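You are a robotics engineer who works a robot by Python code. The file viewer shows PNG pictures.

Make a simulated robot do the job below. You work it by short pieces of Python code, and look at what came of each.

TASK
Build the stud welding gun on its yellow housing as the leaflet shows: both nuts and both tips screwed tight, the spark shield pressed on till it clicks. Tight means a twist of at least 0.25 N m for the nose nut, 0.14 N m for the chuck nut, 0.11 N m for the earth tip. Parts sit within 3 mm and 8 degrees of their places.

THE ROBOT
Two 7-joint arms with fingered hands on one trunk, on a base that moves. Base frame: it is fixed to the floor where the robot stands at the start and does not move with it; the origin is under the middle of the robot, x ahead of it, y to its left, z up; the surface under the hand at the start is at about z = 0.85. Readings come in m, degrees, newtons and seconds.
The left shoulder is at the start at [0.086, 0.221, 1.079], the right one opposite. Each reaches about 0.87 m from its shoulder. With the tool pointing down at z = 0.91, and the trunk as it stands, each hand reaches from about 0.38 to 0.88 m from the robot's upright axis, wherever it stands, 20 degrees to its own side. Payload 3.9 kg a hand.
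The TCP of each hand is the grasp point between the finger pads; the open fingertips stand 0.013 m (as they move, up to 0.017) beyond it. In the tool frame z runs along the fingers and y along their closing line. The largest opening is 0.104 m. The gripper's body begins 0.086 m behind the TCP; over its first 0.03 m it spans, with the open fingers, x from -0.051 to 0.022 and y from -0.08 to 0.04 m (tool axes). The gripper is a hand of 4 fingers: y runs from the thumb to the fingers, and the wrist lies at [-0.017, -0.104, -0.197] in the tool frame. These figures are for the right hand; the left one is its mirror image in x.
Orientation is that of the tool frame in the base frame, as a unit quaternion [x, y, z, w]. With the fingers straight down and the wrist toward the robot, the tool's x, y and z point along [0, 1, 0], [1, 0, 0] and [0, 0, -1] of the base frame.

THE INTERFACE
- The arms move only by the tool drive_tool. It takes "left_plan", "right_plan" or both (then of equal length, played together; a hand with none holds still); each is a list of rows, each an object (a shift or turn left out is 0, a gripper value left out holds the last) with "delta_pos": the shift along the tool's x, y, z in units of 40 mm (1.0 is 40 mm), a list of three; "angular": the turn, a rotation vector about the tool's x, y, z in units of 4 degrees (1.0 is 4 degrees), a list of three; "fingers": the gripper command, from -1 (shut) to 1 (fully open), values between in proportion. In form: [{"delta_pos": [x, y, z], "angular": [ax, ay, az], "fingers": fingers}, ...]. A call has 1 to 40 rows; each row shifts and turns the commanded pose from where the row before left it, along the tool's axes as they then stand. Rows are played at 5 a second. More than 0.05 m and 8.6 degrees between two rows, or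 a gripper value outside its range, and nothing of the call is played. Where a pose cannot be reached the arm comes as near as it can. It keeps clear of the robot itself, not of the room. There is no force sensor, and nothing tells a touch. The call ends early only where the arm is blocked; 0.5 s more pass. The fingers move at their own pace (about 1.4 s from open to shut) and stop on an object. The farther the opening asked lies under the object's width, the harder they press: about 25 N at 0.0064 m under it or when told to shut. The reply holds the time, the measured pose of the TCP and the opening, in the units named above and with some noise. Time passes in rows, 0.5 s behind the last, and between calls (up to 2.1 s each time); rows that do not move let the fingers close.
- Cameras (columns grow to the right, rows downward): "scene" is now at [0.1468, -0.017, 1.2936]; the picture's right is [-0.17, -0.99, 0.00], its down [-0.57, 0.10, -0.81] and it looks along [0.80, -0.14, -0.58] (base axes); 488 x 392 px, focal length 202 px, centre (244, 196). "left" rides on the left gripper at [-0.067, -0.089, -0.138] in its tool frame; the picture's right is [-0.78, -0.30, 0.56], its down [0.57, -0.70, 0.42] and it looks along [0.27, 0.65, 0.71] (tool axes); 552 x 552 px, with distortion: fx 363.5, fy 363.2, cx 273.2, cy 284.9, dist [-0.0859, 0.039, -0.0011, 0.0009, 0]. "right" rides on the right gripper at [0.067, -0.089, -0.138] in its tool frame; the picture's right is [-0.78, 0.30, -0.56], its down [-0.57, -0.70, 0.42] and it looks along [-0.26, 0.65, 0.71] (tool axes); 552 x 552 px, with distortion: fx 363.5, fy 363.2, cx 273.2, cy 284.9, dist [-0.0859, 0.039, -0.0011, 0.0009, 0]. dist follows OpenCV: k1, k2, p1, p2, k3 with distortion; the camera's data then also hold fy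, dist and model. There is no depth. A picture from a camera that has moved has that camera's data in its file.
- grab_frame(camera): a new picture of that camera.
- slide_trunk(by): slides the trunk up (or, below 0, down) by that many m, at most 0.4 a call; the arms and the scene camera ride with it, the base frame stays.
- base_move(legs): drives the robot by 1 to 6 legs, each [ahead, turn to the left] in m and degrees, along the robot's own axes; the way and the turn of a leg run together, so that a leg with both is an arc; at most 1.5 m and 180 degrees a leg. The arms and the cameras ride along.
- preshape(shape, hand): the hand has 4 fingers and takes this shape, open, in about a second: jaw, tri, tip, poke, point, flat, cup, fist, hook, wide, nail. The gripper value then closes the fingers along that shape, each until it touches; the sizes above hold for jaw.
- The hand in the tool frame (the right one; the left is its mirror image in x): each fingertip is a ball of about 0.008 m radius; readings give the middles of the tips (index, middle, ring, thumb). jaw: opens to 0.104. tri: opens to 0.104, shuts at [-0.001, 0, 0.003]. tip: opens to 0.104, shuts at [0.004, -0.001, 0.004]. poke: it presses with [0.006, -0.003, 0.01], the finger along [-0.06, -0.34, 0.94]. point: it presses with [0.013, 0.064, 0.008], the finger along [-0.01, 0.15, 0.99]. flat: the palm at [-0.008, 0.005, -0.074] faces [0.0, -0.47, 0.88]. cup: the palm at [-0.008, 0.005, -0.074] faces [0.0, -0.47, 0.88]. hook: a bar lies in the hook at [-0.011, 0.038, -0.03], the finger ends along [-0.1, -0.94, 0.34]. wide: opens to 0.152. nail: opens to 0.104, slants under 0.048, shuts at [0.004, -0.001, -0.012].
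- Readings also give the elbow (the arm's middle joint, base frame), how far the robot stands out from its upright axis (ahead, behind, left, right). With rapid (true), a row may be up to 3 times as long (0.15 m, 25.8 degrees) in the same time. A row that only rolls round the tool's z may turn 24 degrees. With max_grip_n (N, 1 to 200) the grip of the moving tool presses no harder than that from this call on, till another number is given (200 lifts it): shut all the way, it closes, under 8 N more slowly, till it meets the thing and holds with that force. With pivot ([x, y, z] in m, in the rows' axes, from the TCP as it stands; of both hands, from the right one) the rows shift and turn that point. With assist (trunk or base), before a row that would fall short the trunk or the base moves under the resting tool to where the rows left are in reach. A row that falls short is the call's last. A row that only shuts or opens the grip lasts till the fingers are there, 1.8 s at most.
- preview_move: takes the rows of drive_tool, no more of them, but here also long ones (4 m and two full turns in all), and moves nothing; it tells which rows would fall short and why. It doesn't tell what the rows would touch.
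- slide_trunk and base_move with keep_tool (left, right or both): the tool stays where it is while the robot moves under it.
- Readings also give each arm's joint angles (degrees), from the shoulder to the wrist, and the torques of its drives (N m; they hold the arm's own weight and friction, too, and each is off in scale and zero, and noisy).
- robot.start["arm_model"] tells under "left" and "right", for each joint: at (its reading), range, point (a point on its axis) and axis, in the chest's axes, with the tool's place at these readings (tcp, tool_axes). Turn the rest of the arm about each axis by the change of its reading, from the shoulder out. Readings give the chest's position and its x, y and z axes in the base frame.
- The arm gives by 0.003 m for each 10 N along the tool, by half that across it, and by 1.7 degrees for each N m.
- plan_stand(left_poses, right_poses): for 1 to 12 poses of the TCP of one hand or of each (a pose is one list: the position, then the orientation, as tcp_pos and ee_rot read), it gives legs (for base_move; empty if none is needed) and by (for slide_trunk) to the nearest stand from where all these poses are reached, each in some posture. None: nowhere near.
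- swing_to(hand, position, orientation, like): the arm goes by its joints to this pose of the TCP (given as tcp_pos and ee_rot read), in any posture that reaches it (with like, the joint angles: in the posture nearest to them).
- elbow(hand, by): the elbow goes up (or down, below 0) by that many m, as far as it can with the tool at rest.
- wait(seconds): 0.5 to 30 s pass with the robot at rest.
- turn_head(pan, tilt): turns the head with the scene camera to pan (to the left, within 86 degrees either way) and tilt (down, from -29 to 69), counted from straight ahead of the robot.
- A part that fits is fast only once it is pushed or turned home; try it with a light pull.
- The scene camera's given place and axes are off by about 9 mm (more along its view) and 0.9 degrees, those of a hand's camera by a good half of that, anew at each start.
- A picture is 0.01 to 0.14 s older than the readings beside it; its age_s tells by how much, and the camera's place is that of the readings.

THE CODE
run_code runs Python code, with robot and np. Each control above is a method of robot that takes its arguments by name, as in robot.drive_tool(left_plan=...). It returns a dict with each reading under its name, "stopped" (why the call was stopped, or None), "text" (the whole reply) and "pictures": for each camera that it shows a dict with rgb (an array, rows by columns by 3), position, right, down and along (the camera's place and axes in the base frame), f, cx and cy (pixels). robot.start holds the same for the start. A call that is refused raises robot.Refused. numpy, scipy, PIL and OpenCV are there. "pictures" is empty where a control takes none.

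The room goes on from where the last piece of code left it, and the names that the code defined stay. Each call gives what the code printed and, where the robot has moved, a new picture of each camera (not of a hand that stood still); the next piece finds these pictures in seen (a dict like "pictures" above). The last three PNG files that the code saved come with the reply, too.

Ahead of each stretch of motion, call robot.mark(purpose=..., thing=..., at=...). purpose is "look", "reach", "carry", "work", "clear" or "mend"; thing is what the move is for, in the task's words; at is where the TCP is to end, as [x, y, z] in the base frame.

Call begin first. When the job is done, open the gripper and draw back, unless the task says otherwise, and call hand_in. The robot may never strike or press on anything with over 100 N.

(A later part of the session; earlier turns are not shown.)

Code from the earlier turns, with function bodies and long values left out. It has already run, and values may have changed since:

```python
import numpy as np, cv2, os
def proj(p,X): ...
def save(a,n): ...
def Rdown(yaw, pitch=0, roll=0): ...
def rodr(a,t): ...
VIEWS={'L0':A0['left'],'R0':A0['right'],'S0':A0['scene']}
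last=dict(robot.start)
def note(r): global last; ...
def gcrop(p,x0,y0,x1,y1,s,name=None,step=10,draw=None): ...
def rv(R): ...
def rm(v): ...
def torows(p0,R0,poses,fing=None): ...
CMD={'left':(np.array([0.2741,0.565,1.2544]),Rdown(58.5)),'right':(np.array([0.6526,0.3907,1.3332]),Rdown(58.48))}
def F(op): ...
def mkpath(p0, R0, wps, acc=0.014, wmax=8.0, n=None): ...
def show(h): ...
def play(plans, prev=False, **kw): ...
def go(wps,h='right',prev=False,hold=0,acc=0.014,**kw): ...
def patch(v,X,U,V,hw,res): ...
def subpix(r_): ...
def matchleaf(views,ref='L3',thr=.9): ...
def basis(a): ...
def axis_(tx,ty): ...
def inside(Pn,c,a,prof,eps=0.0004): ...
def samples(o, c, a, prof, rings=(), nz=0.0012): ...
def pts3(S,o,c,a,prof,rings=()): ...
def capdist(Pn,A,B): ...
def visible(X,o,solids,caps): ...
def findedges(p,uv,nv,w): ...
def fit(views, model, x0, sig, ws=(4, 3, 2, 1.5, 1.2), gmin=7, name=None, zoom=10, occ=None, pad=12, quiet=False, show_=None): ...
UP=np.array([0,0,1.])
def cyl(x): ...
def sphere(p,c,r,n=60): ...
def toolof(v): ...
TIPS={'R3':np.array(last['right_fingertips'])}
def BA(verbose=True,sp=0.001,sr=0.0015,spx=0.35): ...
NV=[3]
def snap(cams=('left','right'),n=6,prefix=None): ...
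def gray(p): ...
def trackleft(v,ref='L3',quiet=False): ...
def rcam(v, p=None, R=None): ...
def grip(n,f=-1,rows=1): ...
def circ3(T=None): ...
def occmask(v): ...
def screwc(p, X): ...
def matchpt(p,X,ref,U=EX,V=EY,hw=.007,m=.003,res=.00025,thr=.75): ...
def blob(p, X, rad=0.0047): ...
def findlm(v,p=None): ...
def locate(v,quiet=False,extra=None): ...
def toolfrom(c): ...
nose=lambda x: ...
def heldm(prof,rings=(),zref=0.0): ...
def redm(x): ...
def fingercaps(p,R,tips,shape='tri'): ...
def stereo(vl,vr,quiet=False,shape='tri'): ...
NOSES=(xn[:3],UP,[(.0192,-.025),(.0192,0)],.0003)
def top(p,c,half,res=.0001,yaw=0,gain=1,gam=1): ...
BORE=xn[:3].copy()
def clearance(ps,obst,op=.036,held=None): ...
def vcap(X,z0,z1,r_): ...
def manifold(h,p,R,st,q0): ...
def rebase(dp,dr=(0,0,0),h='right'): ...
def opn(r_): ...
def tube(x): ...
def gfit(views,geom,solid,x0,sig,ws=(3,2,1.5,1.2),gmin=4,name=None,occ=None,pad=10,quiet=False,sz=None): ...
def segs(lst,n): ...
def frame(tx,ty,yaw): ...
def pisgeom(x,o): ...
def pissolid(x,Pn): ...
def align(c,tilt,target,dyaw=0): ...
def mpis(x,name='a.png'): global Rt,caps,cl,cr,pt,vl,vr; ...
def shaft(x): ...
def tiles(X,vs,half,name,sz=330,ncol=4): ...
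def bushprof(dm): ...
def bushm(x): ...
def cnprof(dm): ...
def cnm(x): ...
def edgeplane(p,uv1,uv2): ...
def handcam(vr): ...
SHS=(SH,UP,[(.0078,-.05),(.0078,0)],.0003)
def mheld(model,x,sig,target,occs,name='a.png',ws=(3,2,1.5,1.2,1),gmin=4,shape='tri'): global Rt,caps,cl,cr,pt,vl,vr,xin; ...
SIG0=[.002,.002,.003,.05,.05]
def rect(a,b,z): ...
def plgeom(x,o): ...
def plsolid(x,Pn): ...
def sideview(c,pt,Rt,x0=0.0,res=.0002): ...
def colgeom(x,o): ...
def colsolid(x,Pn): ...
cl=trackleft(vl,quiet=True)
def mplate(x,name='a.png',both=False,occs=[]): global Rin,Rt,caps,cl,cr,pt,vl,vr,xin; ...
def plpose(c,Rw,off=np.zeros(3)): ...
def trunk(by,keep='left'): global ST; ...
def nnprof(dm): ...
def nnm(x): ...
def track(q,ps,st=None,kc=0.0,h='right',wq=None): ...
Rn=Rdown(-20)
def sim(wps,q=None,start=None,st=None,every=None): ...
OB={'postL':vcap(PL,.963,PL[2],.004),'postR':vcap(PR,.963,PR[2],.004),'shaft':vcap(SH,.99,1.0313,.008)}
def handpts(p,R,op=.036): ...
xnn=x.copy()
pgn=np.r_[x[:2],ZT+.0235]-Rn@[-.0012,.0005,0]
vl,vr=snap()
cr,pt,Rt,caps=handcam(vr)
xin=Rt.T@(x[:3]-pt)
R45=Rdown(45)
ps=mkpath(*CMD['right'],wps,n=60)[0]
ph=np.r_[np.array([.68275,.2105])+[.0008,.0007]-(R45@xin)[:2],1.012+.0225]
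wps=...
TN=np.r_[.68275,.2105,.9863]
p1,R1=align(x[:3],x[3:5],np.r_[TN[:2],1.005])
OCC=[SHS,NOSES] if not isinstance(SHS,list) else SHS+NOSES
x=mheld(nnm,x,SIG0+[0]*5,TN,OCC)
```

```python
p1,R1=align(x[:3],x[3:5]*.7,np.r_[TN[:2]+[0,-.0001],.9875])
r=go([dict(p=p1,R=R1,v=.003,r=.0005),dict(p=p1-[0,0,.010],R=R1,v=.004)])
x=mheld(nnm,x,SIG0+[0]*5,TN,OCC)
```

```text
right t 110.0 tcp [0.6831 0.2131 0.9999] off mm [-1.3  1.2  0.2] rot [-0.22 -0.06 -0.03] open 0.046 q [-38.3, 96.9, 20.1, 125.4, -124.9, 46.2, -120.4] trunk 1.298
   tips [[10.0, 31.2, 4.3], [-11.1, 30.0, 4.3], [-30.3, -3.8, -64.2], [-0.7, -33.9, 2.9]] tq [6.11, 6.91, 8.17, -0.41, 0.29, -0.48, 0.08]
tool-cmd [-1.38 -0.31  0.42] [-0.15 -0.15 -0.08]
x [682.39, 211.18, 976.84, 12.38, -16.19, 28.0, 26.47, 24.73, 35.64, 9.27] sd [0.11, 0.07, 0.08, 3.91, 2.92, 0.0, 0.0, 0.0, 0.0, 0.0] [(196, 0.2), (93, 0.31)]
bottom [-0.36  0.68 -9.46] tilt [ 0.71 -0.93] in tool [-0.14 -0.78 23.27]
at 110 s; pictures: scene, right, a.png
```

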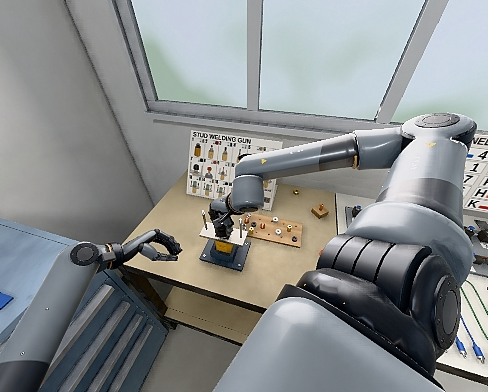

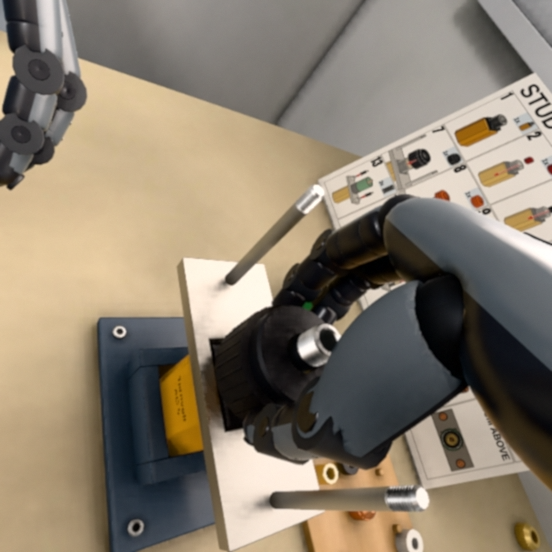

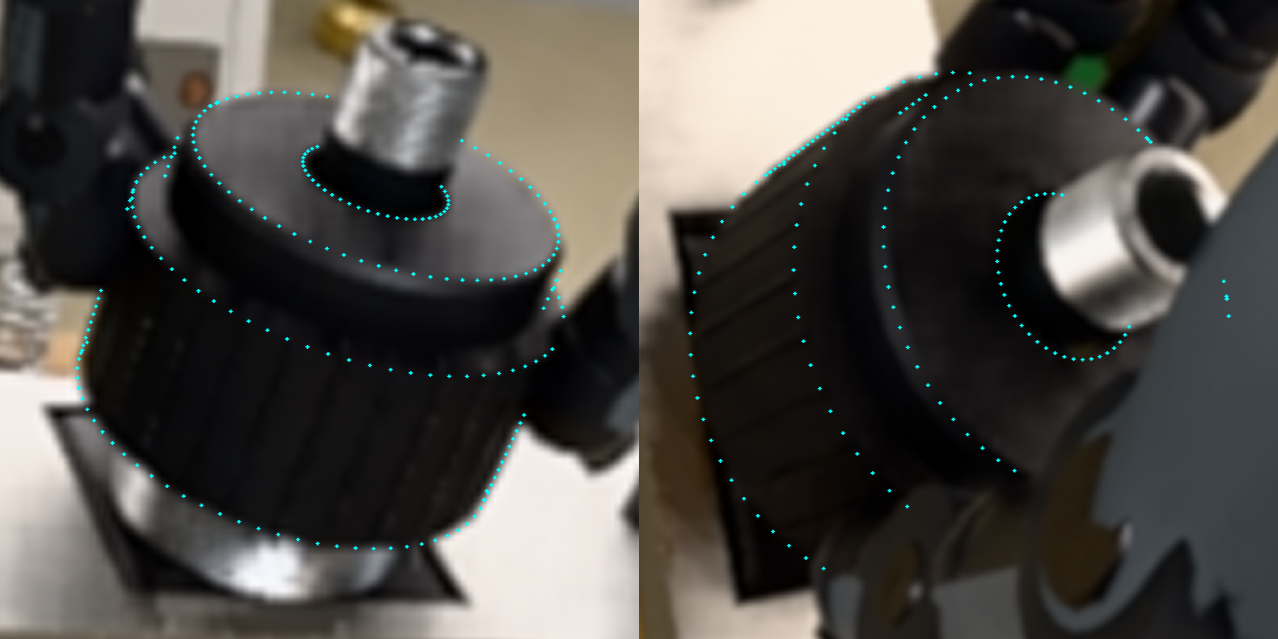

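```python
p1,R1=align(x[:3],x[3:5]*.5,np.r_[TN[:2]+[-.0001,.0002],.9745])
r=go([dict(p=p1,R=R1,v=.003,r=.0005),dict(p=p1-[0,0,.007],R=R1,v=.003)])
x=mheld(nnm,x,SIG0+[0]*5,TN,OCC)
```

```text
right t 111.0 tcp [0.6837 0.2122 0.9921] off mm [-0.9  0.6  1.7] rot [-0.16  0.21  0.08] open 0.0458 q [-35.6, 99.2, 15.9, 125.0, -126.0, 45.0, -117.9] trunk 1.298
   tips [[9.9, 29.8, 3.8], [-11.1, 30.0, 4.3], [-30.3, -3.8, -64.2], [-0.7, -33.9, 2.9]] tq [6.31, 7.02, 7.53, -0.96, 0.09, -0.58, 0.13]
tool-cmd [-1.43 -0.07  1.93] [-0.13  0.04 -0.02]
x [682.47, 210.61, 969.14, 8.81, -2.84, 28.0, 26.47, 24.73, 35.64, 9.27] sd [0.12, 0.07, 0.09, 4.0, 2.69, 0.0, 0.0, 0.0, 0.0, 0.0] [(185, 0.23), (109, 0.53)]
bottom [ -0.28   0.11 -17.16] tilt [ 0.5  -0.16] in tool [-0.34 -1.07 23.16]
at 111 s; pictures: scene, right, a.png
```

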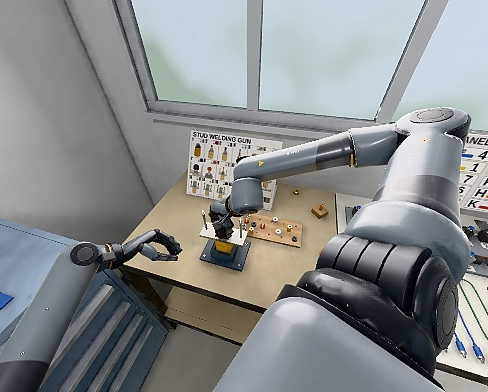

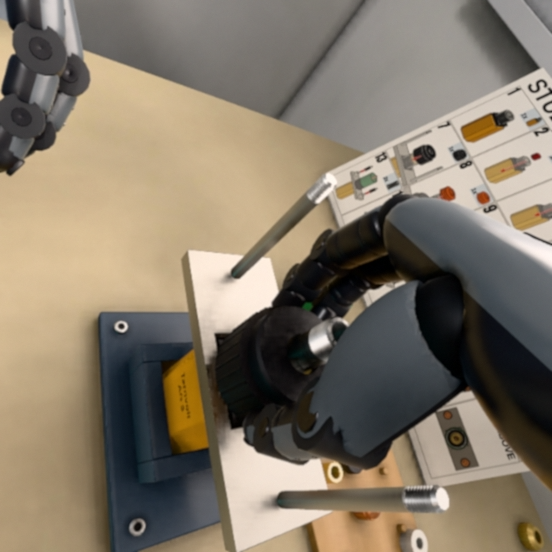

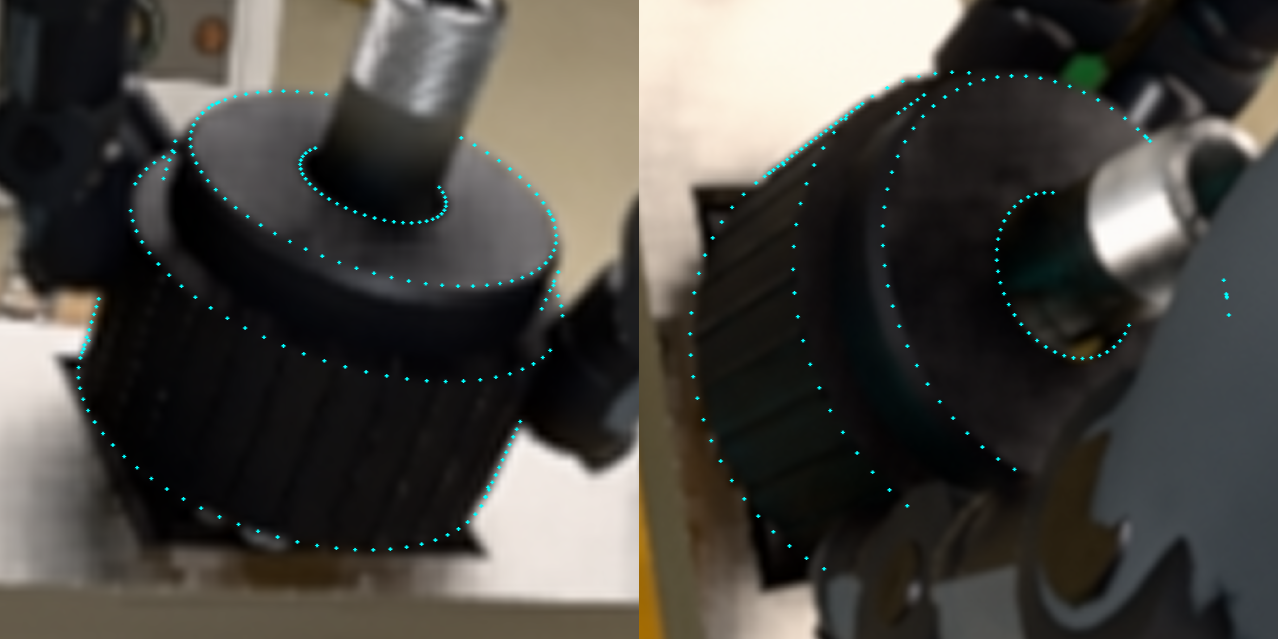

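```python
print(last["right joints allow a turn about the tool's z of"])
p,R=CMD['right']; cax=p+R@np.r_[xin[:2],0]; print(p,cax)
def turned(a,dz=0,base=None,c=None):
    p,R=base or CMD['right']; Q=rodr([0,0,1.],np.radians(a)); c=cax if c is None else c
    return c+Q@(p-c)+[0,0,dz],Q@R
for a in range(20,-130,-10):
    P=turned(a,-.005); print(45+a,clearance([P],OB,.046),clearance([P],OB,.066))
for a in (-60,-75,-90,-105):
    ps=[turned(b) for b in np.linspace(0,a,9)[1:]]
    print(a,robot.preview_move(right_plan=torows(p,R,ps))['text'][:300])
    sim([dict(p=q[0],R=q[1]) for q in ps[1::2]])
```

```text
[360.0, -20.0]
[0.68455752 0.21157127 0.99036316] [0.68404087 0.21057894 0.99035951]
65 {'postL': np.float64(-1.1), 'postR': np.float64(4.3), 'shaft': np.float64(13.8)} {'postL': np.float64(-5.8), 'postR': np.float64(0.3), 'shaft': np.float64(13.8)}
55 {'postL': np.float64(5.1), 'postR': np.float64(8.6), 'shaft': np.float64(13.7)} {'postL': np.float64(3.8), 'postR': np.float64(6.0), 'shaft': np.float64(13.7)}
45 {'postL': np.float64(13.1), 'postR': np.float64(14.6), 'shaft': np.float64(13.6)} {'postL': np.float64(12.8), 'postR': np.float64(13.4), 'shaft': np.float64(13.6)}
35 {'postL': np.float64(20.6), 'postR': np.float64(21.6), 'shaft': np.float64(13.5)} {'postL': np.float64(20.5), 'postR': np.float64(21.5), 'shaft': np.float64(13.5)}
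25 {'postL': np.float64(26.1), 'postR': np.float64(25.4), 'shaft': np.float64(13.3)} {'postL': np.float64(26.1), 'postR': np.float64(25.4), 'shaft': np.float64(13.3)}
15 {'postL': np.float64(30.7), 'postR': np.float64(22.0), 'shaft': np.float64(13.1)} {'postL': np.float64(30.7), 'postR': np.float64(22.0), 'shaft': np.float64(13.1)}
5 {'postL': np.float64(35.8), 'postR': np.float64(20.0), 'shaft': np.float64(12.8)} {'postL': np.float64(35.8), 'postR': np.float64(20.0), 'shaft': np.float64(12.8)}
-5 {'postL': np.float64(40.0), 'postR': np.float64(18.8), 'shaft': np.float64(12.6)} {'postL': np.float64(40.0), 'postR': np.float64(18.8), 'shaft': np.float64(12.6)}
-15 {'postL': np.float64(42.4), 'postR': np.float64(17.2), 'shaft': np.float64(12.4)} {'postL': np.float64(42.4), 'postR': np.float64(17.2), 'shaft': np.float64(12.4)}
-25 {'postL': np.float64(41.8), 'postR': np.float64(12.7), 'shaft': np.float64(12.1)} {'postL': np.float64(42.3), 'postR': np.float64(12.7), 'shaft': np.float64(12.1)}
-35 {'postL': np.float64(35.3), 'postR': np.float64(7.1), 'shaft': np.float64(11.9)} {'postL': np.float64(36.4), 'postR': np.float64(7.1), 'shaft': np.float64(11.9)}
-45 {'postL': np.float64(28.0), 'postR': np.float64(3.6), 'shaft': np.float64(11.7)} {'postL': np.float64(28.8), 'postR': np.float64(3.6), 'shaft': np.float64(11.7)}
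-55 {'postL': np.float64(20.8), 'postR': np.float64(2.9), 'shaft': np.float64(11.6)} {'postL': np.float64(20.6), 'postR': np.float64(2.9), 'shaft': np.float64(11.6)}
-65 {'postL': np.float64(13.9), 'postR': np.float64(6.6), 'shaft': np.float64(11.4)} {'postL': np.float64(12.6), 'postR': np.float64(6.6), 'shaft': np.float64(11.4)}
-75 {'postL': np.float64(8.0), 'postR': np.float64(3.1), 'shaft': np.float64(11.3)} {'postL': np.float64(5.2), 'postR': np.float64(1.5), 'shaft': np.float64(11.3)}
-60 every row is in reach
right fingertips at the last pose, as now bent (base frame): [[0.715, 0.213, 0.987], [0.71, 0.193, 0.987], [0.672, 0.183, 1.055], [0.651, 0.22, 0.988]]
end q [  13   77  -22  124 -139  104  -69] least margin 11 j6 at 47/48 max err 0.0000 min|q6| 45
-75 every row is in reach
right fingertips at the last pose, as now bent (base frame): [[0.715, 0.204, 0.987], [0.704, 0.186, 0.987], [0.665, 0.186, 1.055], [0.654, 0.228, 0.988]]
end q [  18   72  -25  119 -138  114  -58] least margin 1 j6 at 47/48 max err 0.0000 min|q6| 45
-90 every row is in reach
right fingertips at the last pose, as now bent (base frame): [[0.712, 0.196, 0.987], [0.697, 0.182, 0.987], [0.659, 0.192, 1.055], [0.659, 0.235, 0.988]]
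end q [  34   76  -42  112 -125  114  -40] least margin 1 j6 at 38/48 max err 0.0000 min|q6| 45
-105 every row is in reach
right fingertips at the last pose, as now bent (base frame): [[0.707, 0.189, 0.987], [0.689, 0.178, 0.987], [0.655, 0.198, 1.055], [0.666, 0.239, 0.988]]
end q [  44   76  -54  106 -115  114  -26] least margin 1 j6 at 37/48 max err 0.0000 min|q6| 45
at 111 s; pictures: scene
```

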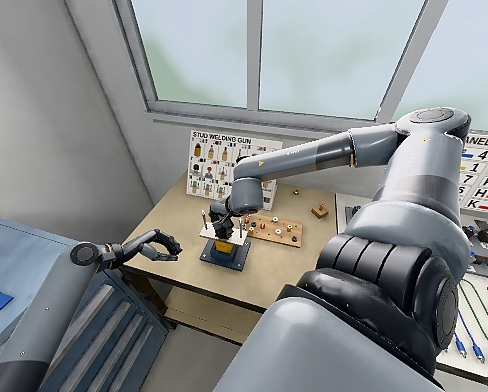

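```python
def helix(a,dz,step=8.0,ramp=True):
    n=int(np.ceil(abs(a)/step))+1
    w=np.ones(n); w[0]=w[-1]=.5; t=np.cumsum(w)/w.sum()
    return [turned(a*s,dz*min(1,s*1.0)) for s in t]
robot.mark(purpose='work',thing='nose nut',at=(CMD['right'][0]-[0,0,.002]).tolist())
v0=vr
ps=helix(-70,-.0015)
r=play({'right':(ps,[None]*len(ps))})
x=mheld(nnm,x,SIG0+[0]*5,TN,OCC)
save(np.hstack([gcrop(VIEWS[v],200,280,360,440,4) for v in (v0,vr)]),'b.png')
```

```text
right t 113.4 tcp [0.6826 0.2109 0.9908] off mm [-2.6  0.5  1.9] rot [ 0.   -0.43 -0.01] open 0.0462 q [17.3, 73.1, -24.3, 121.0, -139.5, 111.7, -61.6] trunk 1.2973
   tips [[10.2, 31.5, 3.4], [-11.1, 30.0, 4.3], [-30.3, -3.8, -64.2], [0.6, -34.0, 3.1]] tq [8.07, 8.08, 6.03, 1.86, 0.7, 0.13, 0.06]
tool-cmd [-1.81  0.07  2.63] [-0.22 -0.4  -0.12]
x [683.01, 210.39, 968.9, -3.28, -0.63, 28.0, 26.47, 24.73, 35.64, 9.27] sd [0.14, 0.13, 0.15, 3.71, 3.21, 0.0, 0.0, 0.0, 0.0, 0.0] [(127, 0.17), (114, 0.2)]
bottom [  0.26  -0.11 -17.4 ] tilt [-0.19 -0.04] in tool [-0.43 -0.45 22.58]
at 113 s; pictures: scene, right, a.png, b.png
```

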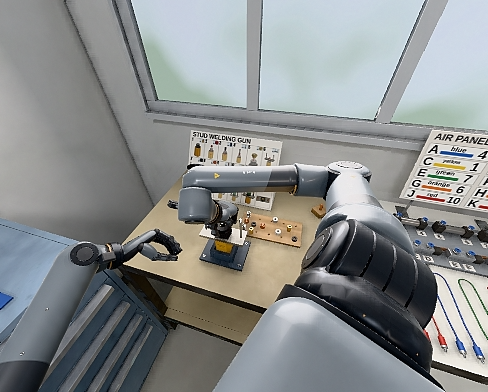

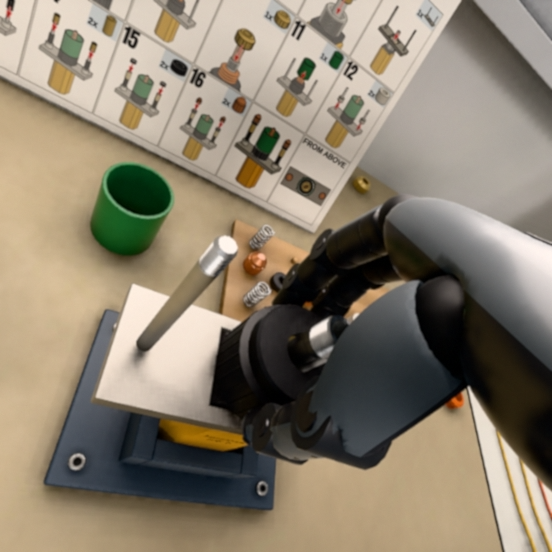

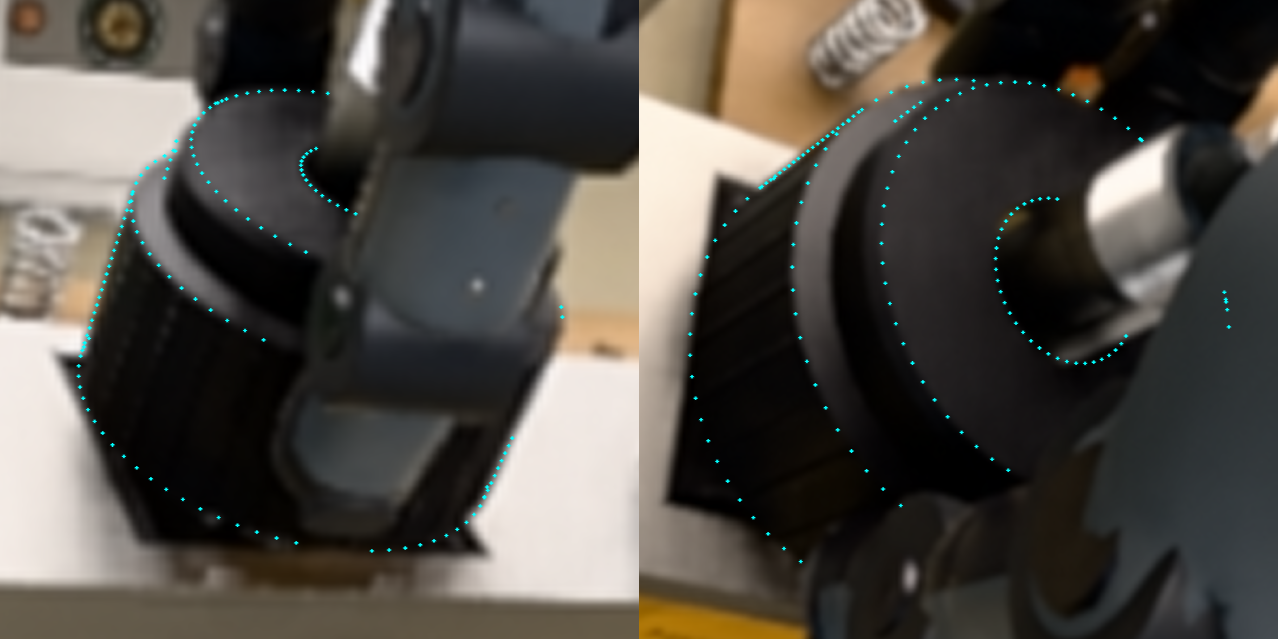

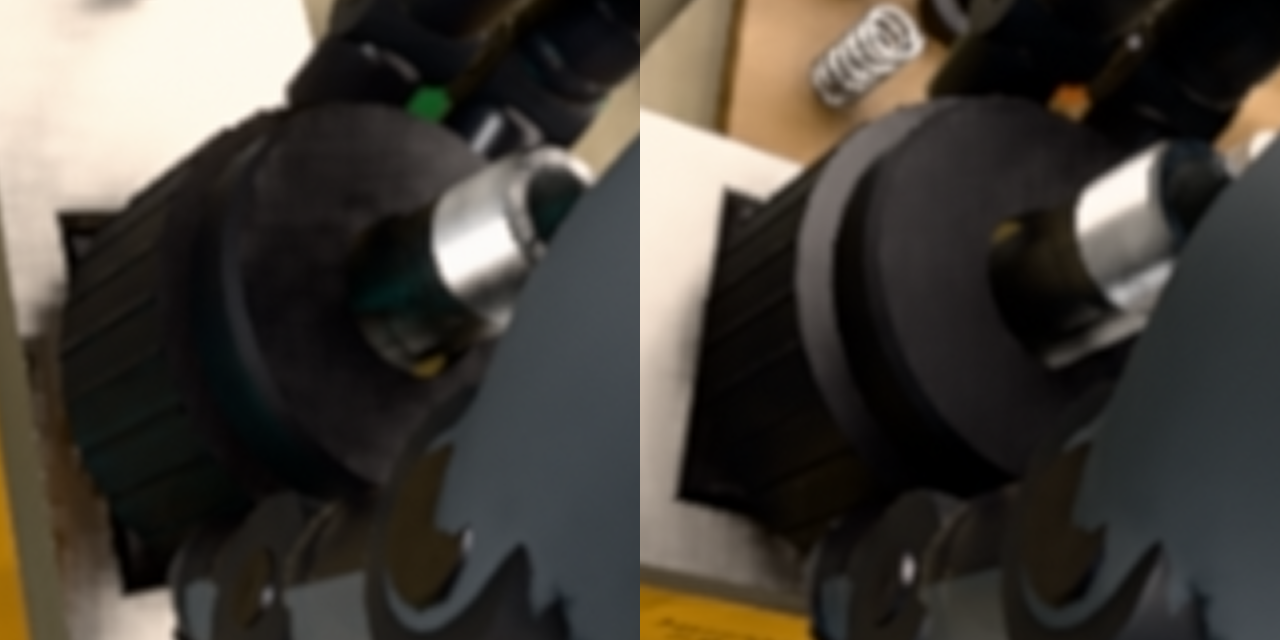

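```python
def yaw_of(R): return np.degrees(np.arctan2(R[1,1],R[0,1]))
def fingrow(f,N=None):
    kw={} if N is None else dict(max_grip_n=N)
    return note(robot.drive_tool(right_plan=[{'fingers':f}],**kw))
def prof(n):
    w=np.ones(n); w[0]=w[-1]=.5; return np.cumsum(w)/w.sum()
def regrip(op,yaw1,N,p=None):
    # open, roll back, close: one call
    p0,R0=CMD['right']; a=yaw1-yaw_of(R0)
    if p is None:
        n=int(np.ceil(abs(a)/18))+1; ps=[(p0,R0@rm([0,0,-np.radians(a*s)])) for s in prof(n)]
    else:
        n=int(np.ceil(abs(a)/8.2))+1; R1=Rdown(yaw1); ps=[(p0+(p-p0)*s,R0@rm(rv(R0.T@R1)*s)) for s in prof(n)]
    rows=torows(p0,R0,ps)
    if p is None: rows=[{'angular':[0,0,r_['angular'][2]]} for r_ in rows]
    rows=[{'fingers':F(op)}]+rows+[{}]+[{'fingers':-1}]
    r=note(robot.drive_tool(right_plan=rows,max_grip_n=N)); CMD['right']=ps[-1]; show('right'); return r
def stroke(a,dz,step=8.2):
    p0,R0=CMD['right']; n=int(np.ceil(abs(a)/step))+1
    ps=[(p0+[0,0,dz*s],rodr([0,0,1.],np.radians(a*s))@R0) for s in prof(n)]
    return play({'right':(ps,[None]*n)})
def band(c,xx,r_,z0,z1,Rt,th=np.arange(-180,180,.5)):
    # brightness round a cylinder band, by angle in the tool frame
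    t=np.radians(th); ex=Rt[:,0].copy(); ex[2]=0; ex/=np.linalg.norm(ex); ey=np.cross(ex,UP)*1; ey=np.cross(-UP,ex)
    zs=np.linspace(z0,z1,14); D=np.cos(t)[:,None]*ex+np.sin(t)[:,None]*ey
    X=xx[None,None,:3]+r_*D[None]+zs[:,None,None]*UP
    uv=proj(c,X.reshape(-1,3)).reshape(len(zs),len(t),2).astype(np.float32)
    return cv2.remap(c['rgb'].astype(np.float32),uv[...,0],uv[...,1],cv2.INTER_CUBIC)
BANDS=[]
def addband(r_=.028,z0=.004,z1=.022,th=np.arange(-90,30,.25)):
    b=band(cr,x,r_,z0,z1,Rt,th).mean(2); b=b/ (cv2.GaussianBlur(b,(0,0),sigmaX=20,sigmaY=2)+3)
    BANDS.append(np.clip(128+(b-b.mean())*500,0,255))
def showbands(n=8,name='b.png'):
    im=np.vstack([np.vstack([cv2.resize(b,None,fx=2,fy=4),np.zeros((6,b.shape[1]*2))]) for b in BANDS[-n:]]); save(np.dstack([im]*3).astype(np.uint8),name)
addband()
print(CMD['right'][0],np.degrees(rv(CMD['right'][1]@Rdown(-25).T)))
PAX=np.r_[TN[:2]+[.0015,0],.9893]
for k in range(2):
    regrip(.060,46,15,PAX if k==0 else None)
    x=mheld(nnm,x,SIG0+[0]*5,TN,OCC); addband()
    stroke(-72,-.001)
    x=mheld(nnm,x,SIG0+[0]*5,TN,OCC); addband()
showbands()
```

```text
[0.68515006 0.21043284 0.98886316] [ 0.42865356 -0.24514502  0.00138697]
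right t 118.1 tcp [0.6829 0.211  0.9902] off mm [-1.3  0.5  0.9] rot [ 0.02 -0.26 -0.41] open 0.0471 q [1.5, 112.6, -25.2, 128.0, -128.2, 38.3, -105.6] trunk 1.2995
   tips [[10.2, 31.5, 3.4], [-10.9, 31.9, 3.8], [-30.3, -7.0, -58.5], [-0.4, -33.5, 3.1]] tq [7.52, 9.95, 7.12, -1.6, 0.05, -0.16, 0.05]
tool-cmd [-1.73  0.39 -0.01] [-0.01 -0.4  -0.44]
x [682.95, 210.56, 968.61, -35.01, -12.13, 28.0, 26.47, 24.73, 35.64, 9.27] sd [0.13, 0.08, 0.09, 4.11, 3.27, 0.0, 0.0, 0.0, 0.0, 0.0] [(166, 0.37), (85, 0.28)]
bottom [  0.2    0.06 -17.69] tilt [-2.01 -0.7 ] in tool [-0.43 -0.03 20.68]
right t 120.5 tcp [0.6828 0.2106 0.99  ] off mm [-1.4  0.1  1.7] rot [-0.19 -0.12  0.01] open 0.0465 q [23.4, 76.9, -32.2, 119.7, -134.6, 109.1, -57.3] trunk 1.2989
   tips [[10.2, 31.5, 3.4], [-10.9, 31.9, 3.8], [-30.1, -5.1, -62.7], [-0.4, -33.5, 3.1]] tq [8.65, 8.75, 7.14, 1.9, 0.84, 0.76, -0.02]
tool-cmd [-1.52  0.2   0.43] [-0.32 -0.14 -0.04]
x [682.78, 210.44, 968.81, -2.45, -1.51, 28.0, 26.47, 24.73, 35.64, 9.27] sd [0.16, 0.16, 0.17, 4.25, 4.0, 0.0, 0.0, 0.0, 0.0, 0.0] [(122, 0.24), (117, 0.26)]
bottom [  0.03  -0.06 -17.49] tilt [-0.14 -0.09] in tool [-0.13  0.08 19.92]
right t 125.0 tcp [0.6829 0.2115 0.9883] off mm [-1.3  1.   0. ] rot [ 0.13 -0.3  -0.31] open 0.0468 q [12.5, 112.7, -36.5, 128.7, -128.9, 38.0, -105.5] trunk 1.2996
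   tips [[10.2, 31.5, 3.4], [-10.9, 31.9, 3.8], [-29.9, -6.0, -63.2], [-0.2, -34.3, 3.1]] tq [5.73, 10.06, 5.22, -1.37, 0.26, 0.19, -0.06]
tool-cmd [-1.49  0.14  0.38] [ 0.28 -0.38 -0.36]
x [682.65, 210.47, 968.52, 6.76, -2.8, 28.0, 26.47, 24.73, 35.64, 9.27] sd [0.12, 0.07, 0.08, 3.99, 2.65, 0.0, 0.0, 0.0, 0.0, 0.0] [(185, 0.23), (102, 0.27)]
bottom [ -0.1   -0.03 -17.78] tilt [ 0.39 -0.16] in tool [-2.000e-02 -3.700e-01  2.015e+01]
right t 127.3 tcp [0.6814 0.2105 0.9875] off mm [-2.8  0.   0.2] rot [-0.04 -0.16  0.27] open 0.0465 q [24.9, 78.4, -34.6, 119.9, -133.4, 107.5, -56.4] trunk 1.2996
   tips [[10.2, 31.5, 3.4], [-10.9, 31.9, 3.8], [-29.8, -4.0, -65.0], [-0.2, -34.3, 3.1]] tq [8.92, 8.1, 6.94, 0.96, 0.64, 0.26, 0.06]
tool-cmd [-1.31 -0.27  0.9 ] [-0.08 -0.19  0.46]
x [683.31, 209.96, 968.02, -1.38, -0.3, 28.0, 26.47, 24.73, 35.64, 9.27] sd [0.15, 0.14, 0.15, 3.7, 3.32, 0.0, 0.0, 0.0, 0.0, 0.0] [(116, 0.12), (118, 0.19)]
bottom [  0.56  -0.54 -18.28] tilt [-0.08 -0.02] in tool [-0.09  0.38 20.18]
at 127 s; pictures: scene, right, a.png, b.png
```

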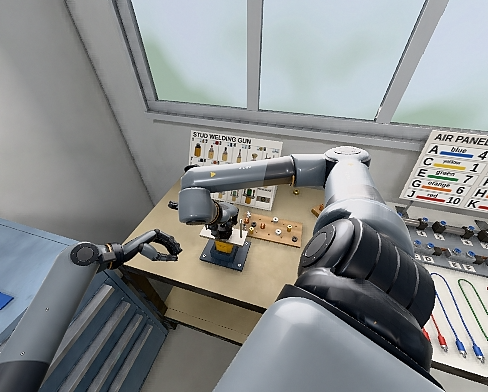

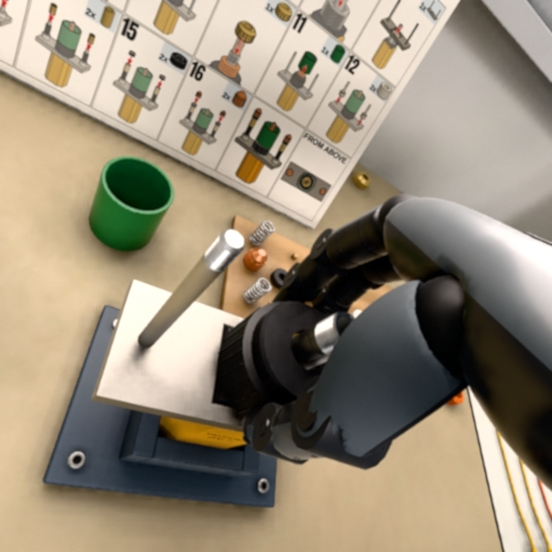

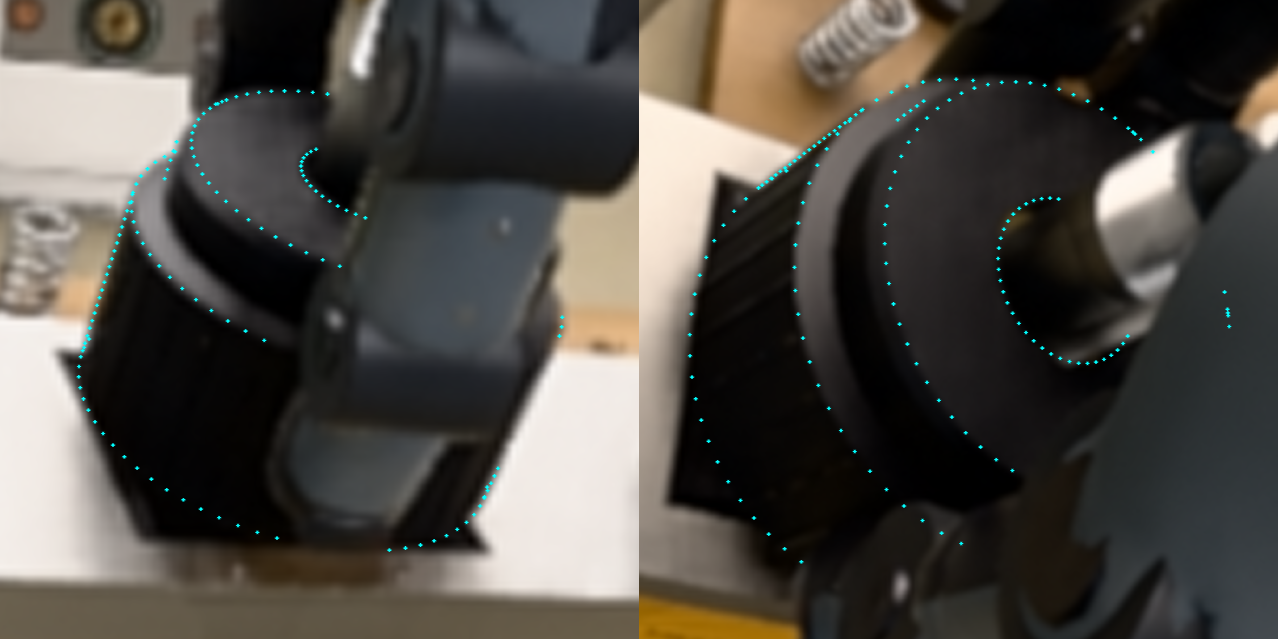

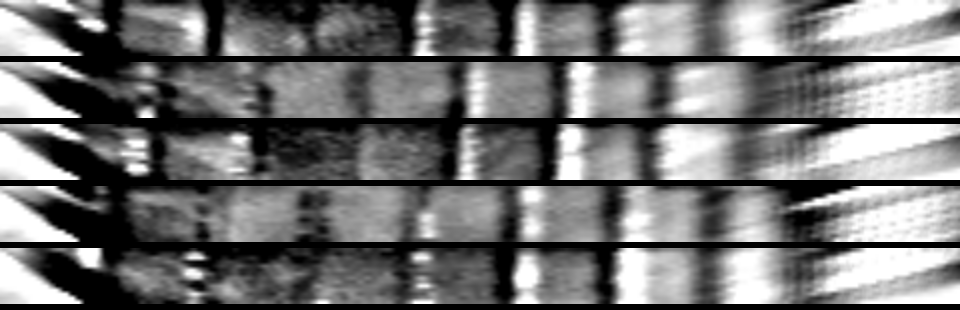

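```python
for k in range(2):
    regrip(.060,46,15)
    x=mheld(nnm,x,SIG0+[0]*5,TN,OCC); addband()
    stroke(-72,-.0008)
    x=mheld(nnm,x,SIG0+[0]*5,TN,OCC); addband()
showbands()
```

```text
right t 131.1 tcp [0.6821 0.2105 0.9859] off mm [-2.1  0.  -1.4] rot [ 0.17 -0.19 -0.31] open 0.0469 q [12.1, 112.5, -36.3, 128.6, -129.0, 37.9, -105.5] trunk 1.2996
   tips [[8.7, 32.4, 3.8], [-10.9, 31.9, 3.8], [-30.4, -6.6, -59.6], [-0.7, -33.7, 3.2]] tq [7.35, 10.53, 6.7, -1.2, 0.14, -0.22, 0.06]
tool-cmd [-1.44 -0.79 -0.94] [ 0.18 -0.28 -0.38]
x [682.99, 210.52, 968.0, -36.95, -15.25, 28.0, 26.47, 24.73, 35.64, 9.27] sd [0.14, 0.09, 0.1, 4.31, 3.65, 0.0, 0.0, 0.0, 0.0, 0.0] [(167, 0.43), (74, 0.22)]
bottom [  0.24   0.02 -18.3 ] tilt [-2.12 -0.87] in tool [ 0.46  0.61 18.36]
right t 134.1 tcp [0.6816 0.2109 0.9856] off mm [-2.6  0.4 -0.9] rot [-0.1  -0.06  0.17] open 0.0463 q [26.2, 78.9, -36.1, 119.6, -132.7, 107.1, -55.7] trunk 1.2961
   tips [[10.2, 30.5, 3.6], [-10.9, 31.9, 3.8], [-29.9, -4.2, -65.0], [-0.2, -34.2, 3.5]] tq [9.91, 9.99, 8.12, 0.25, -0.35, 0.24, 0.14]
tool-cmd [-1.51 -0.29 -0.33] [-0.15 -0.11  0.08]
x [683.34, 209.9, 967.71, -3.83, 2.18, 28.0, 26.47, 24.73, 35.64, 9.27] sd [0.14, 0.14, 0.15, 3.7, 3.41, 0.0, 0.0, 0.0, 0.0, 0.0] [(123, 0.17), (117, 0.17)]
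bottom [  0.59  -0.6  -18.59] tilt [-0.22  0.12] in tool [1.000e-02 6.200e-01 1.846e+01]
right t 137.8 tcp [0.6833 0.2105 0.9851] off mm [-0.9  0.  -1.4] rot [0.26 0.02 0.21] open 0.0486 q [13.9, 112.7, -38.2, 128.4, -128.4, 37.3, -106.5] trunk 1.2964
   tips [[10.0, 32.0, 3.5], [-10.9, 31.9, 3.8], [-29.9, -7.3, -55.3], [-0.2, -34.2, 3.5]] tq [7.25, 10.53, 6.95, -1.03, 0.16, -0.41, 0.12]
tool-cmd [-0.62 -0.11 -1.14] [ 0.19 -0.19  0.08]
x [682.68, 210.55, 968.0, 3.36, -5.5, 28.0, 26.47, 24.73, 35.64, 9.27] sd [0.11, 0.07, 0.08, 3.55, 2.88, 0.0, 0.0, 0.0, 0.0, 0.0] [(179, 0.19), (106, 0.35)]
bottom [ -0.07   0.05 -18.3 ] tilt [ 0.19 -0.32] in tool [ 0.8  -0.63 17.36]
right t 140.3 tcp [0.6846 0.2102 0.9848] off mm [ 0.4 -0.3 -0.9] rot [-0.32  0.07 -0.15] open 0.0463 q [26.1, 78.6, -36.0, 119.4, -132.8, 107.4, -55.8] trunk 1.2964
   tips [[10.7, 31.2, 4.4], [-11.0, 30.8, 3.8], [-29.8, -5.0, -64.3], [-0.6, -33.6, 3.3]] tq [10.24, 9.34, 8.36, 1.06, 0.06, 0.19, 0.11]
tool-cmd [-1.21 -0.58 -0.37] [-0.46 -0.01 -0.03]
x [683.01, 210.23, 967.67, -2.39, 1.45, 28.0, 26.47, 24.73, 35.64, 9.27] sd [0.14, 0.14, 0.14, 3.63, 3.31, 0.0, 0.0, 0.0, 0.0, 0.0] [(125, 0.16), (114, 0.19)]
bottom [  0.26  -0.27 -18.63] tilt [-0.14  0.08] in tool [ 0.39 -0.22 17.66]
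at 140 s; pictures: scene, a.png, b.png
```

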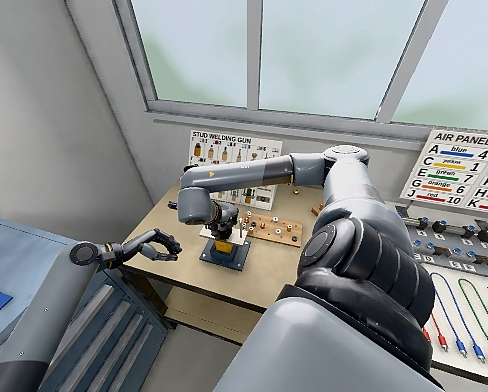

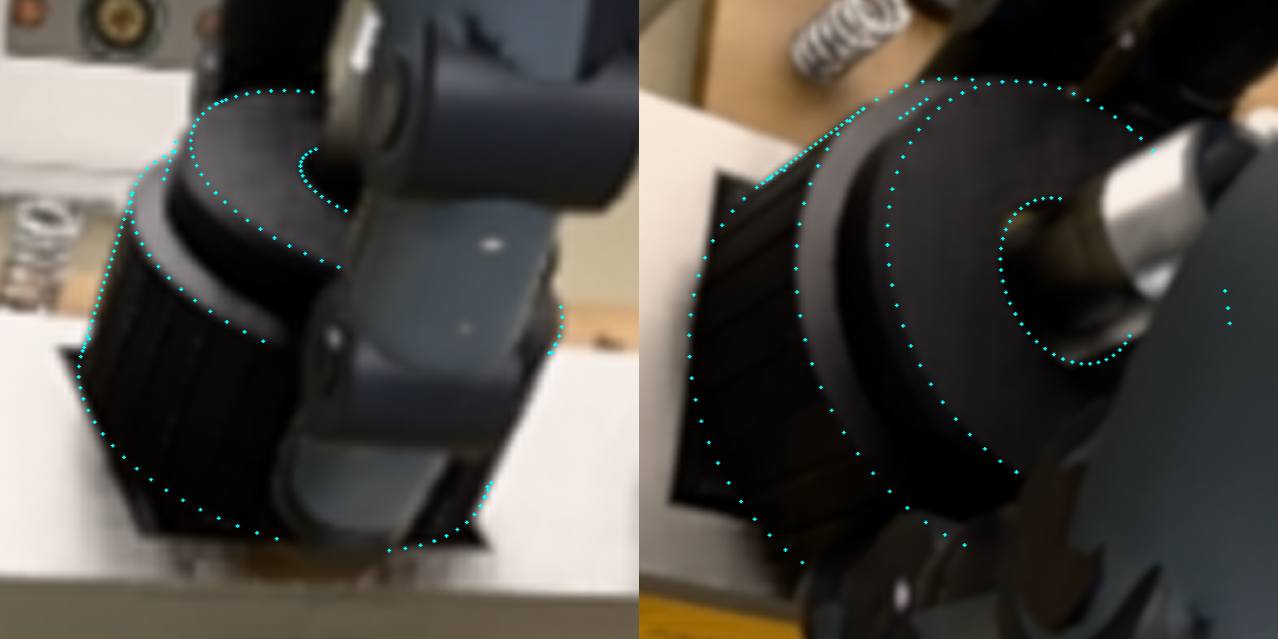

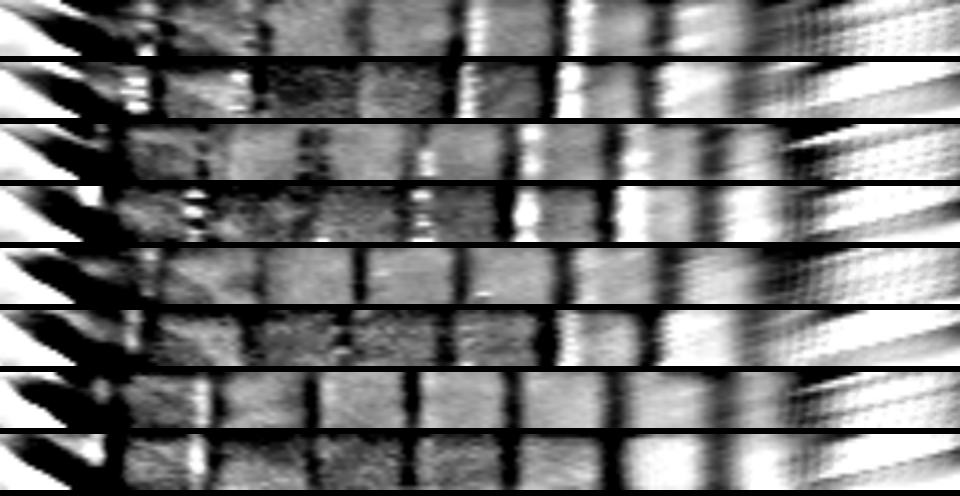

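```python
print(vl)
n0=NV[0]
T=[]
for k in range(47,n0+1):
    v='L%d'%k; c=trackleft(v,quiet=True); c2=locate('R%d'%k,quiet=True); pt_,Rt_=toolfrom(c2); cp=fingercaps(pt_,Rt_,TIPS['R%d'%k],'tri')
    x0=np.r_[TN[:2],.9683,0,0,xnn[5:]]
    print(v,round(yaw_of(Rt_)),end=' ')
    xx=fit([c],nnm,x0,[.0001,.0001,.003,.02,.02,0,0,0,0,0],ws=(2,1.5,1.2,1),gmin=4,occ=[(OCC,cp)])
    u=proj(c,np.r_[TN[:2],.99]); T.append(gcrop(c,u[0]-50,u[1]-50,u[0]+50,u[1]+50,3.2)[:319,:319])
while len(T)%5: T.append(T[0]*0)
save(np.vstack([np.hstack(T[i:i+5]) for i in range(0,len(T),5)]),'a.png')
```

```text
L57
L47 45 x [682.76, 210.52, 968.23, 2.48, 18.19, 28.0, 26.47, 24.73, 35.64, 9.27] sd [0.09, 0.09, 0.24, 8.13, 6.46, 0.0, 0.0, 0.0, 0.0, 0.0] [(129, 0.38)]
L48 45 x [682.72, 210.45, 968.93, 1.56, -7.01, 28.0, 26.47, 24.73, 35.64, 9.27] sd [0.09, 0.08, 0.12, 3.97, 3.58, 0.0, 0.0, 0.0, 0.0, 0.0] [(187, 0.17)]
L49 -25 x [682.76, 210.51, 969.05, 0.01, 0.3, 28.0, 26.47, 24.73, 35.64, 9.27] sd [0.09, 0.09, 0.18, 6.76, 4.51, 0.0, 0.0, 0.0, 0.0, 0.0] [(126, 0.17)]
L50 46 x [682.73, 210.46, 968.63, 2.78, -7.8, 28.0, 26.47, 24.73, 35.64, 9.27] sd [0.09, 0.09, 0.11, 3.72, 3.41, 0.0, 0.0, 0.0, 0.0, 0.0] [(180, 0.18)]
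L51 -26 x [682.78, 210.53, 968.83, 2.51, 0.79, 28.0, 26.47, 24.73, 35.64, 9.27] sd [0.09, 0.09, 0.18, 6.33, 4.46, 0.0, 0.0, 0.0, 0.0, 0.0] [(122, 0.18)]
L52 46 x [682.72, 210.45, 968.4, 3.13, -7.17, 28.0, 26.47, 24.73, 35.64, 9.27] sd [0.09, 0.09, 0.12, 3.94, 3.48, 0.0, 0.0, 0.0, 0.0, 0.0] [(181, 0.17)]
L53 -26 x [682.74, 210.48, 968.3, -0.05, -3.5, 28.0, 26.47, 24.73, 35.64, 9.27] sd [0.09, 0.09, 0.17, 5.82, 4.2, 0.0, 0.0, 0.0, 0.0, 0.0] [(118, 0.14)]
L54 46 x [682.7, 210.43, 968.03, 1.07, -9.79, 28.0, 26.47, 24.73, 35.64, 9.27] sd [0.09, 0.09, 0.12, 3.92, 3.55, 0.0, 0.0, 0.0, 0.0, 0.0] [(181, 0.2)]
L55 -26 x [682.74, 210.49, 968.05, -5.36, -1.7, 28.0, 26.47, 24.73, 35.64, 9.27] sd [0.09, 0.09, 0.18, 5.73, 4.38, 0.0, 0.0, 0.0, 0.0, 0.0] [(126, 0.18)]
L56 46 x [682.74, 210.47, 967.88, 3.78, -7.44, 28.0, 26.47, 24.73, 35.64, 9.27] sd [0.09, 0.09, 0.12, 3.72, 3.52, 0.0, 0.0, 0.0, 0.0, 0.0] [(180, 0.17)]
L57 -26 x [682.77, 210.53, 967.77, -0.99, -1.55, 28.0, 26.47, 24.73, 35.64, 9.27] sd [0.09, 0.09, 0.17, 5.6, 4.2, 0.0, 0.0, 0.0, 0.0, 0.0] [(125, 0.14)]
at 140 s; pictures: a.png
```

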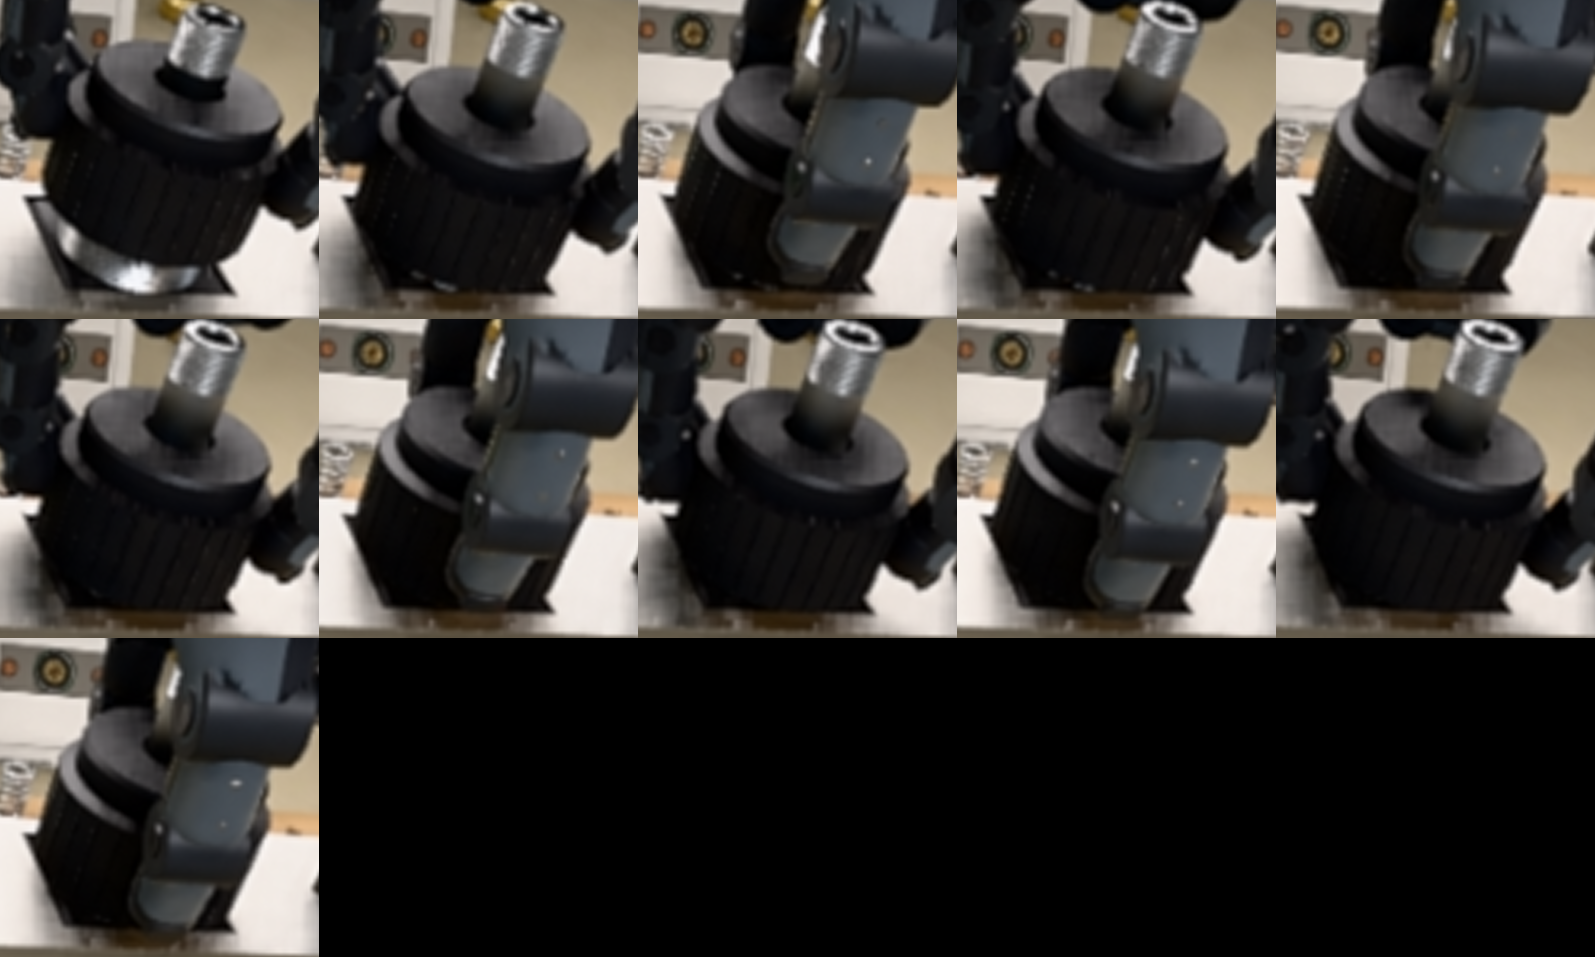

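```python
def rollstroke(a,step=13):
    p0,R0=CMD['right']; n=int(np.ceil(abs(a)/step))+1; t=np.diff(np.r_[0,prof(n)])
    r=note(robot.drive_tool(right_plan=[{'angular':[0,0,float(-a*s/4)]} for s in t])); CMD['right']=(p0,R0@rm([0,0,-np.radians(a)])); return r
def mscrew(model,x0,r_,z0,z1,per,occs,th=np.arange(-75,5,.25),name=None,fixxy=.0001):
    global cl,cr,pt,Rt,caps,vl,vr,x
    vl,vr=snap(); cl=trackleft(vl,quiet=True); cr=locate(vr,quiet=True); pt,Rt=toolfrom(cr); caps=fingercaps(pt,Rt,TIPS[vr],'tri')
    x=fit([cl,cr],model,x0,[fixxy,fixxy,.002]+[0]*(len(x0)-3),ws=(2,1.5,1.2,1),gmin=4,occ=[(occs,caps)]*2,quiet=True,name=name)
    addband(r_,z0,z1)
    b=band(cr,x,r_,z0,z1,Rt,th).mean(2); b=(b/(cv2.GaussianBlur(b,(0,0),sigmaX=20,sigmaY=2)+3)).mean(0); b=np.clip(b-np.median(b),-1,0)
    ph=np.angle((-(b-b.mean())*np.hanning(len(b))*np.exp(2j*np.pi*th/per)).sum())/2/np.pi*per
    print('z %.2f phase %.1f yaw %.1f  tool-cmd'%(x[2]*1e3,ph,yaw_of(Rt)),np.round((pt-CMD['right'][0])*1e3,1),np.round(np.degrees(rv(Rt@CMD['right'][1].T)),2),'tq',last['right_joint torques'][4:])
    return ph
_show=show
def quietly(f,*a,**k):
    import io,contextlib
    with contextlib.redirect_stdout(io.StringIO()) as s: r=f(*a,**k)
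    if 'STOP' in s.getvalue() or 'PREVIEW' in s.getvalue(): print(s.getvalue())
    return r
PER=360/28
def nutstrokes(n,N=15):
    for k in range(n):
        quietly(regrip,.058,46,N)
        a=mscrew(nnm,np.r_[TN[:2],x[2],0,0,xnn[5:]],.028,.004,.022,PER,OCC)
        r=rollstroke(-72)
        b=mscrew(nnm,np.r_[TN[:2],x[2]-.0002,0,0,xnn[5:]],.028,.004,.022,PER,OCC,name='a.png')
        d=(b-a+PER/2)%PER-PER/2; print('  slip',round(d,1))
        if abs(d)>2.5 or r.get('stopped'): break
    showbands(10)
nutstrokes(4)
```

```text
z 967.76 phase -5.3 yaw 45.8  tool-cmd [-1.  -0.1 -0.4] [ 0.12 -0.23 -0.16] tq [0.06, -0.22, 0.12]
z 967.79 phase -6.3 yaw -26.1  tool-cmd [-1.1 -0.6 -0.5] [-0.09  0.15 -0.15] tq [-0.05, 0.37, 0.09]
  slip -0.9
z 967.40 phase 2.0 yaw 45.9  tool-cmd [-0.9 -0.1 -0.2] [ 0.17 -0.14 -0.06] tq [0.06, -0.2, 0.15]
z 967.41 phase 0.4 yaw -26.0  tool-cmd [-0.9 -0.4 -0.7] [-0.19 -0.02  0.01] tq [-0.03, 0.59, 0.08]
  slip -1.6
z 967.16 phase -4.1 yaw 45.9  tool-cmd [-1.1  0.3 -1. ] [ 0.29 -0.3  -0.12] tq [0.01, -0.2, 0.12]
z 966.89 phase -4.8 yaw -26.0  tool-cmd [-0.9 -0.1 -1. ] [-0.12 -0.32 -0.04] tq [-0.26, 0.29, 0.13]
  slip -0.7
z 966.84 phase 2.6 yaw 45.8  tool-cmd [-0.8  0.1  0.7] [ 0.21 -0.37 -0.2 ] tq [0.45, -0.4, 0.01]
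z 966.74 phase 1.0 yaw -26.3  tool-cmd [-1.1 -0.5  0.6] [-0.24 -0.21 -0.27] tq [0.25, 0.29, 0.09]
  slip -1.5
at 163 s; pictures: scene, a.png, b.png
```

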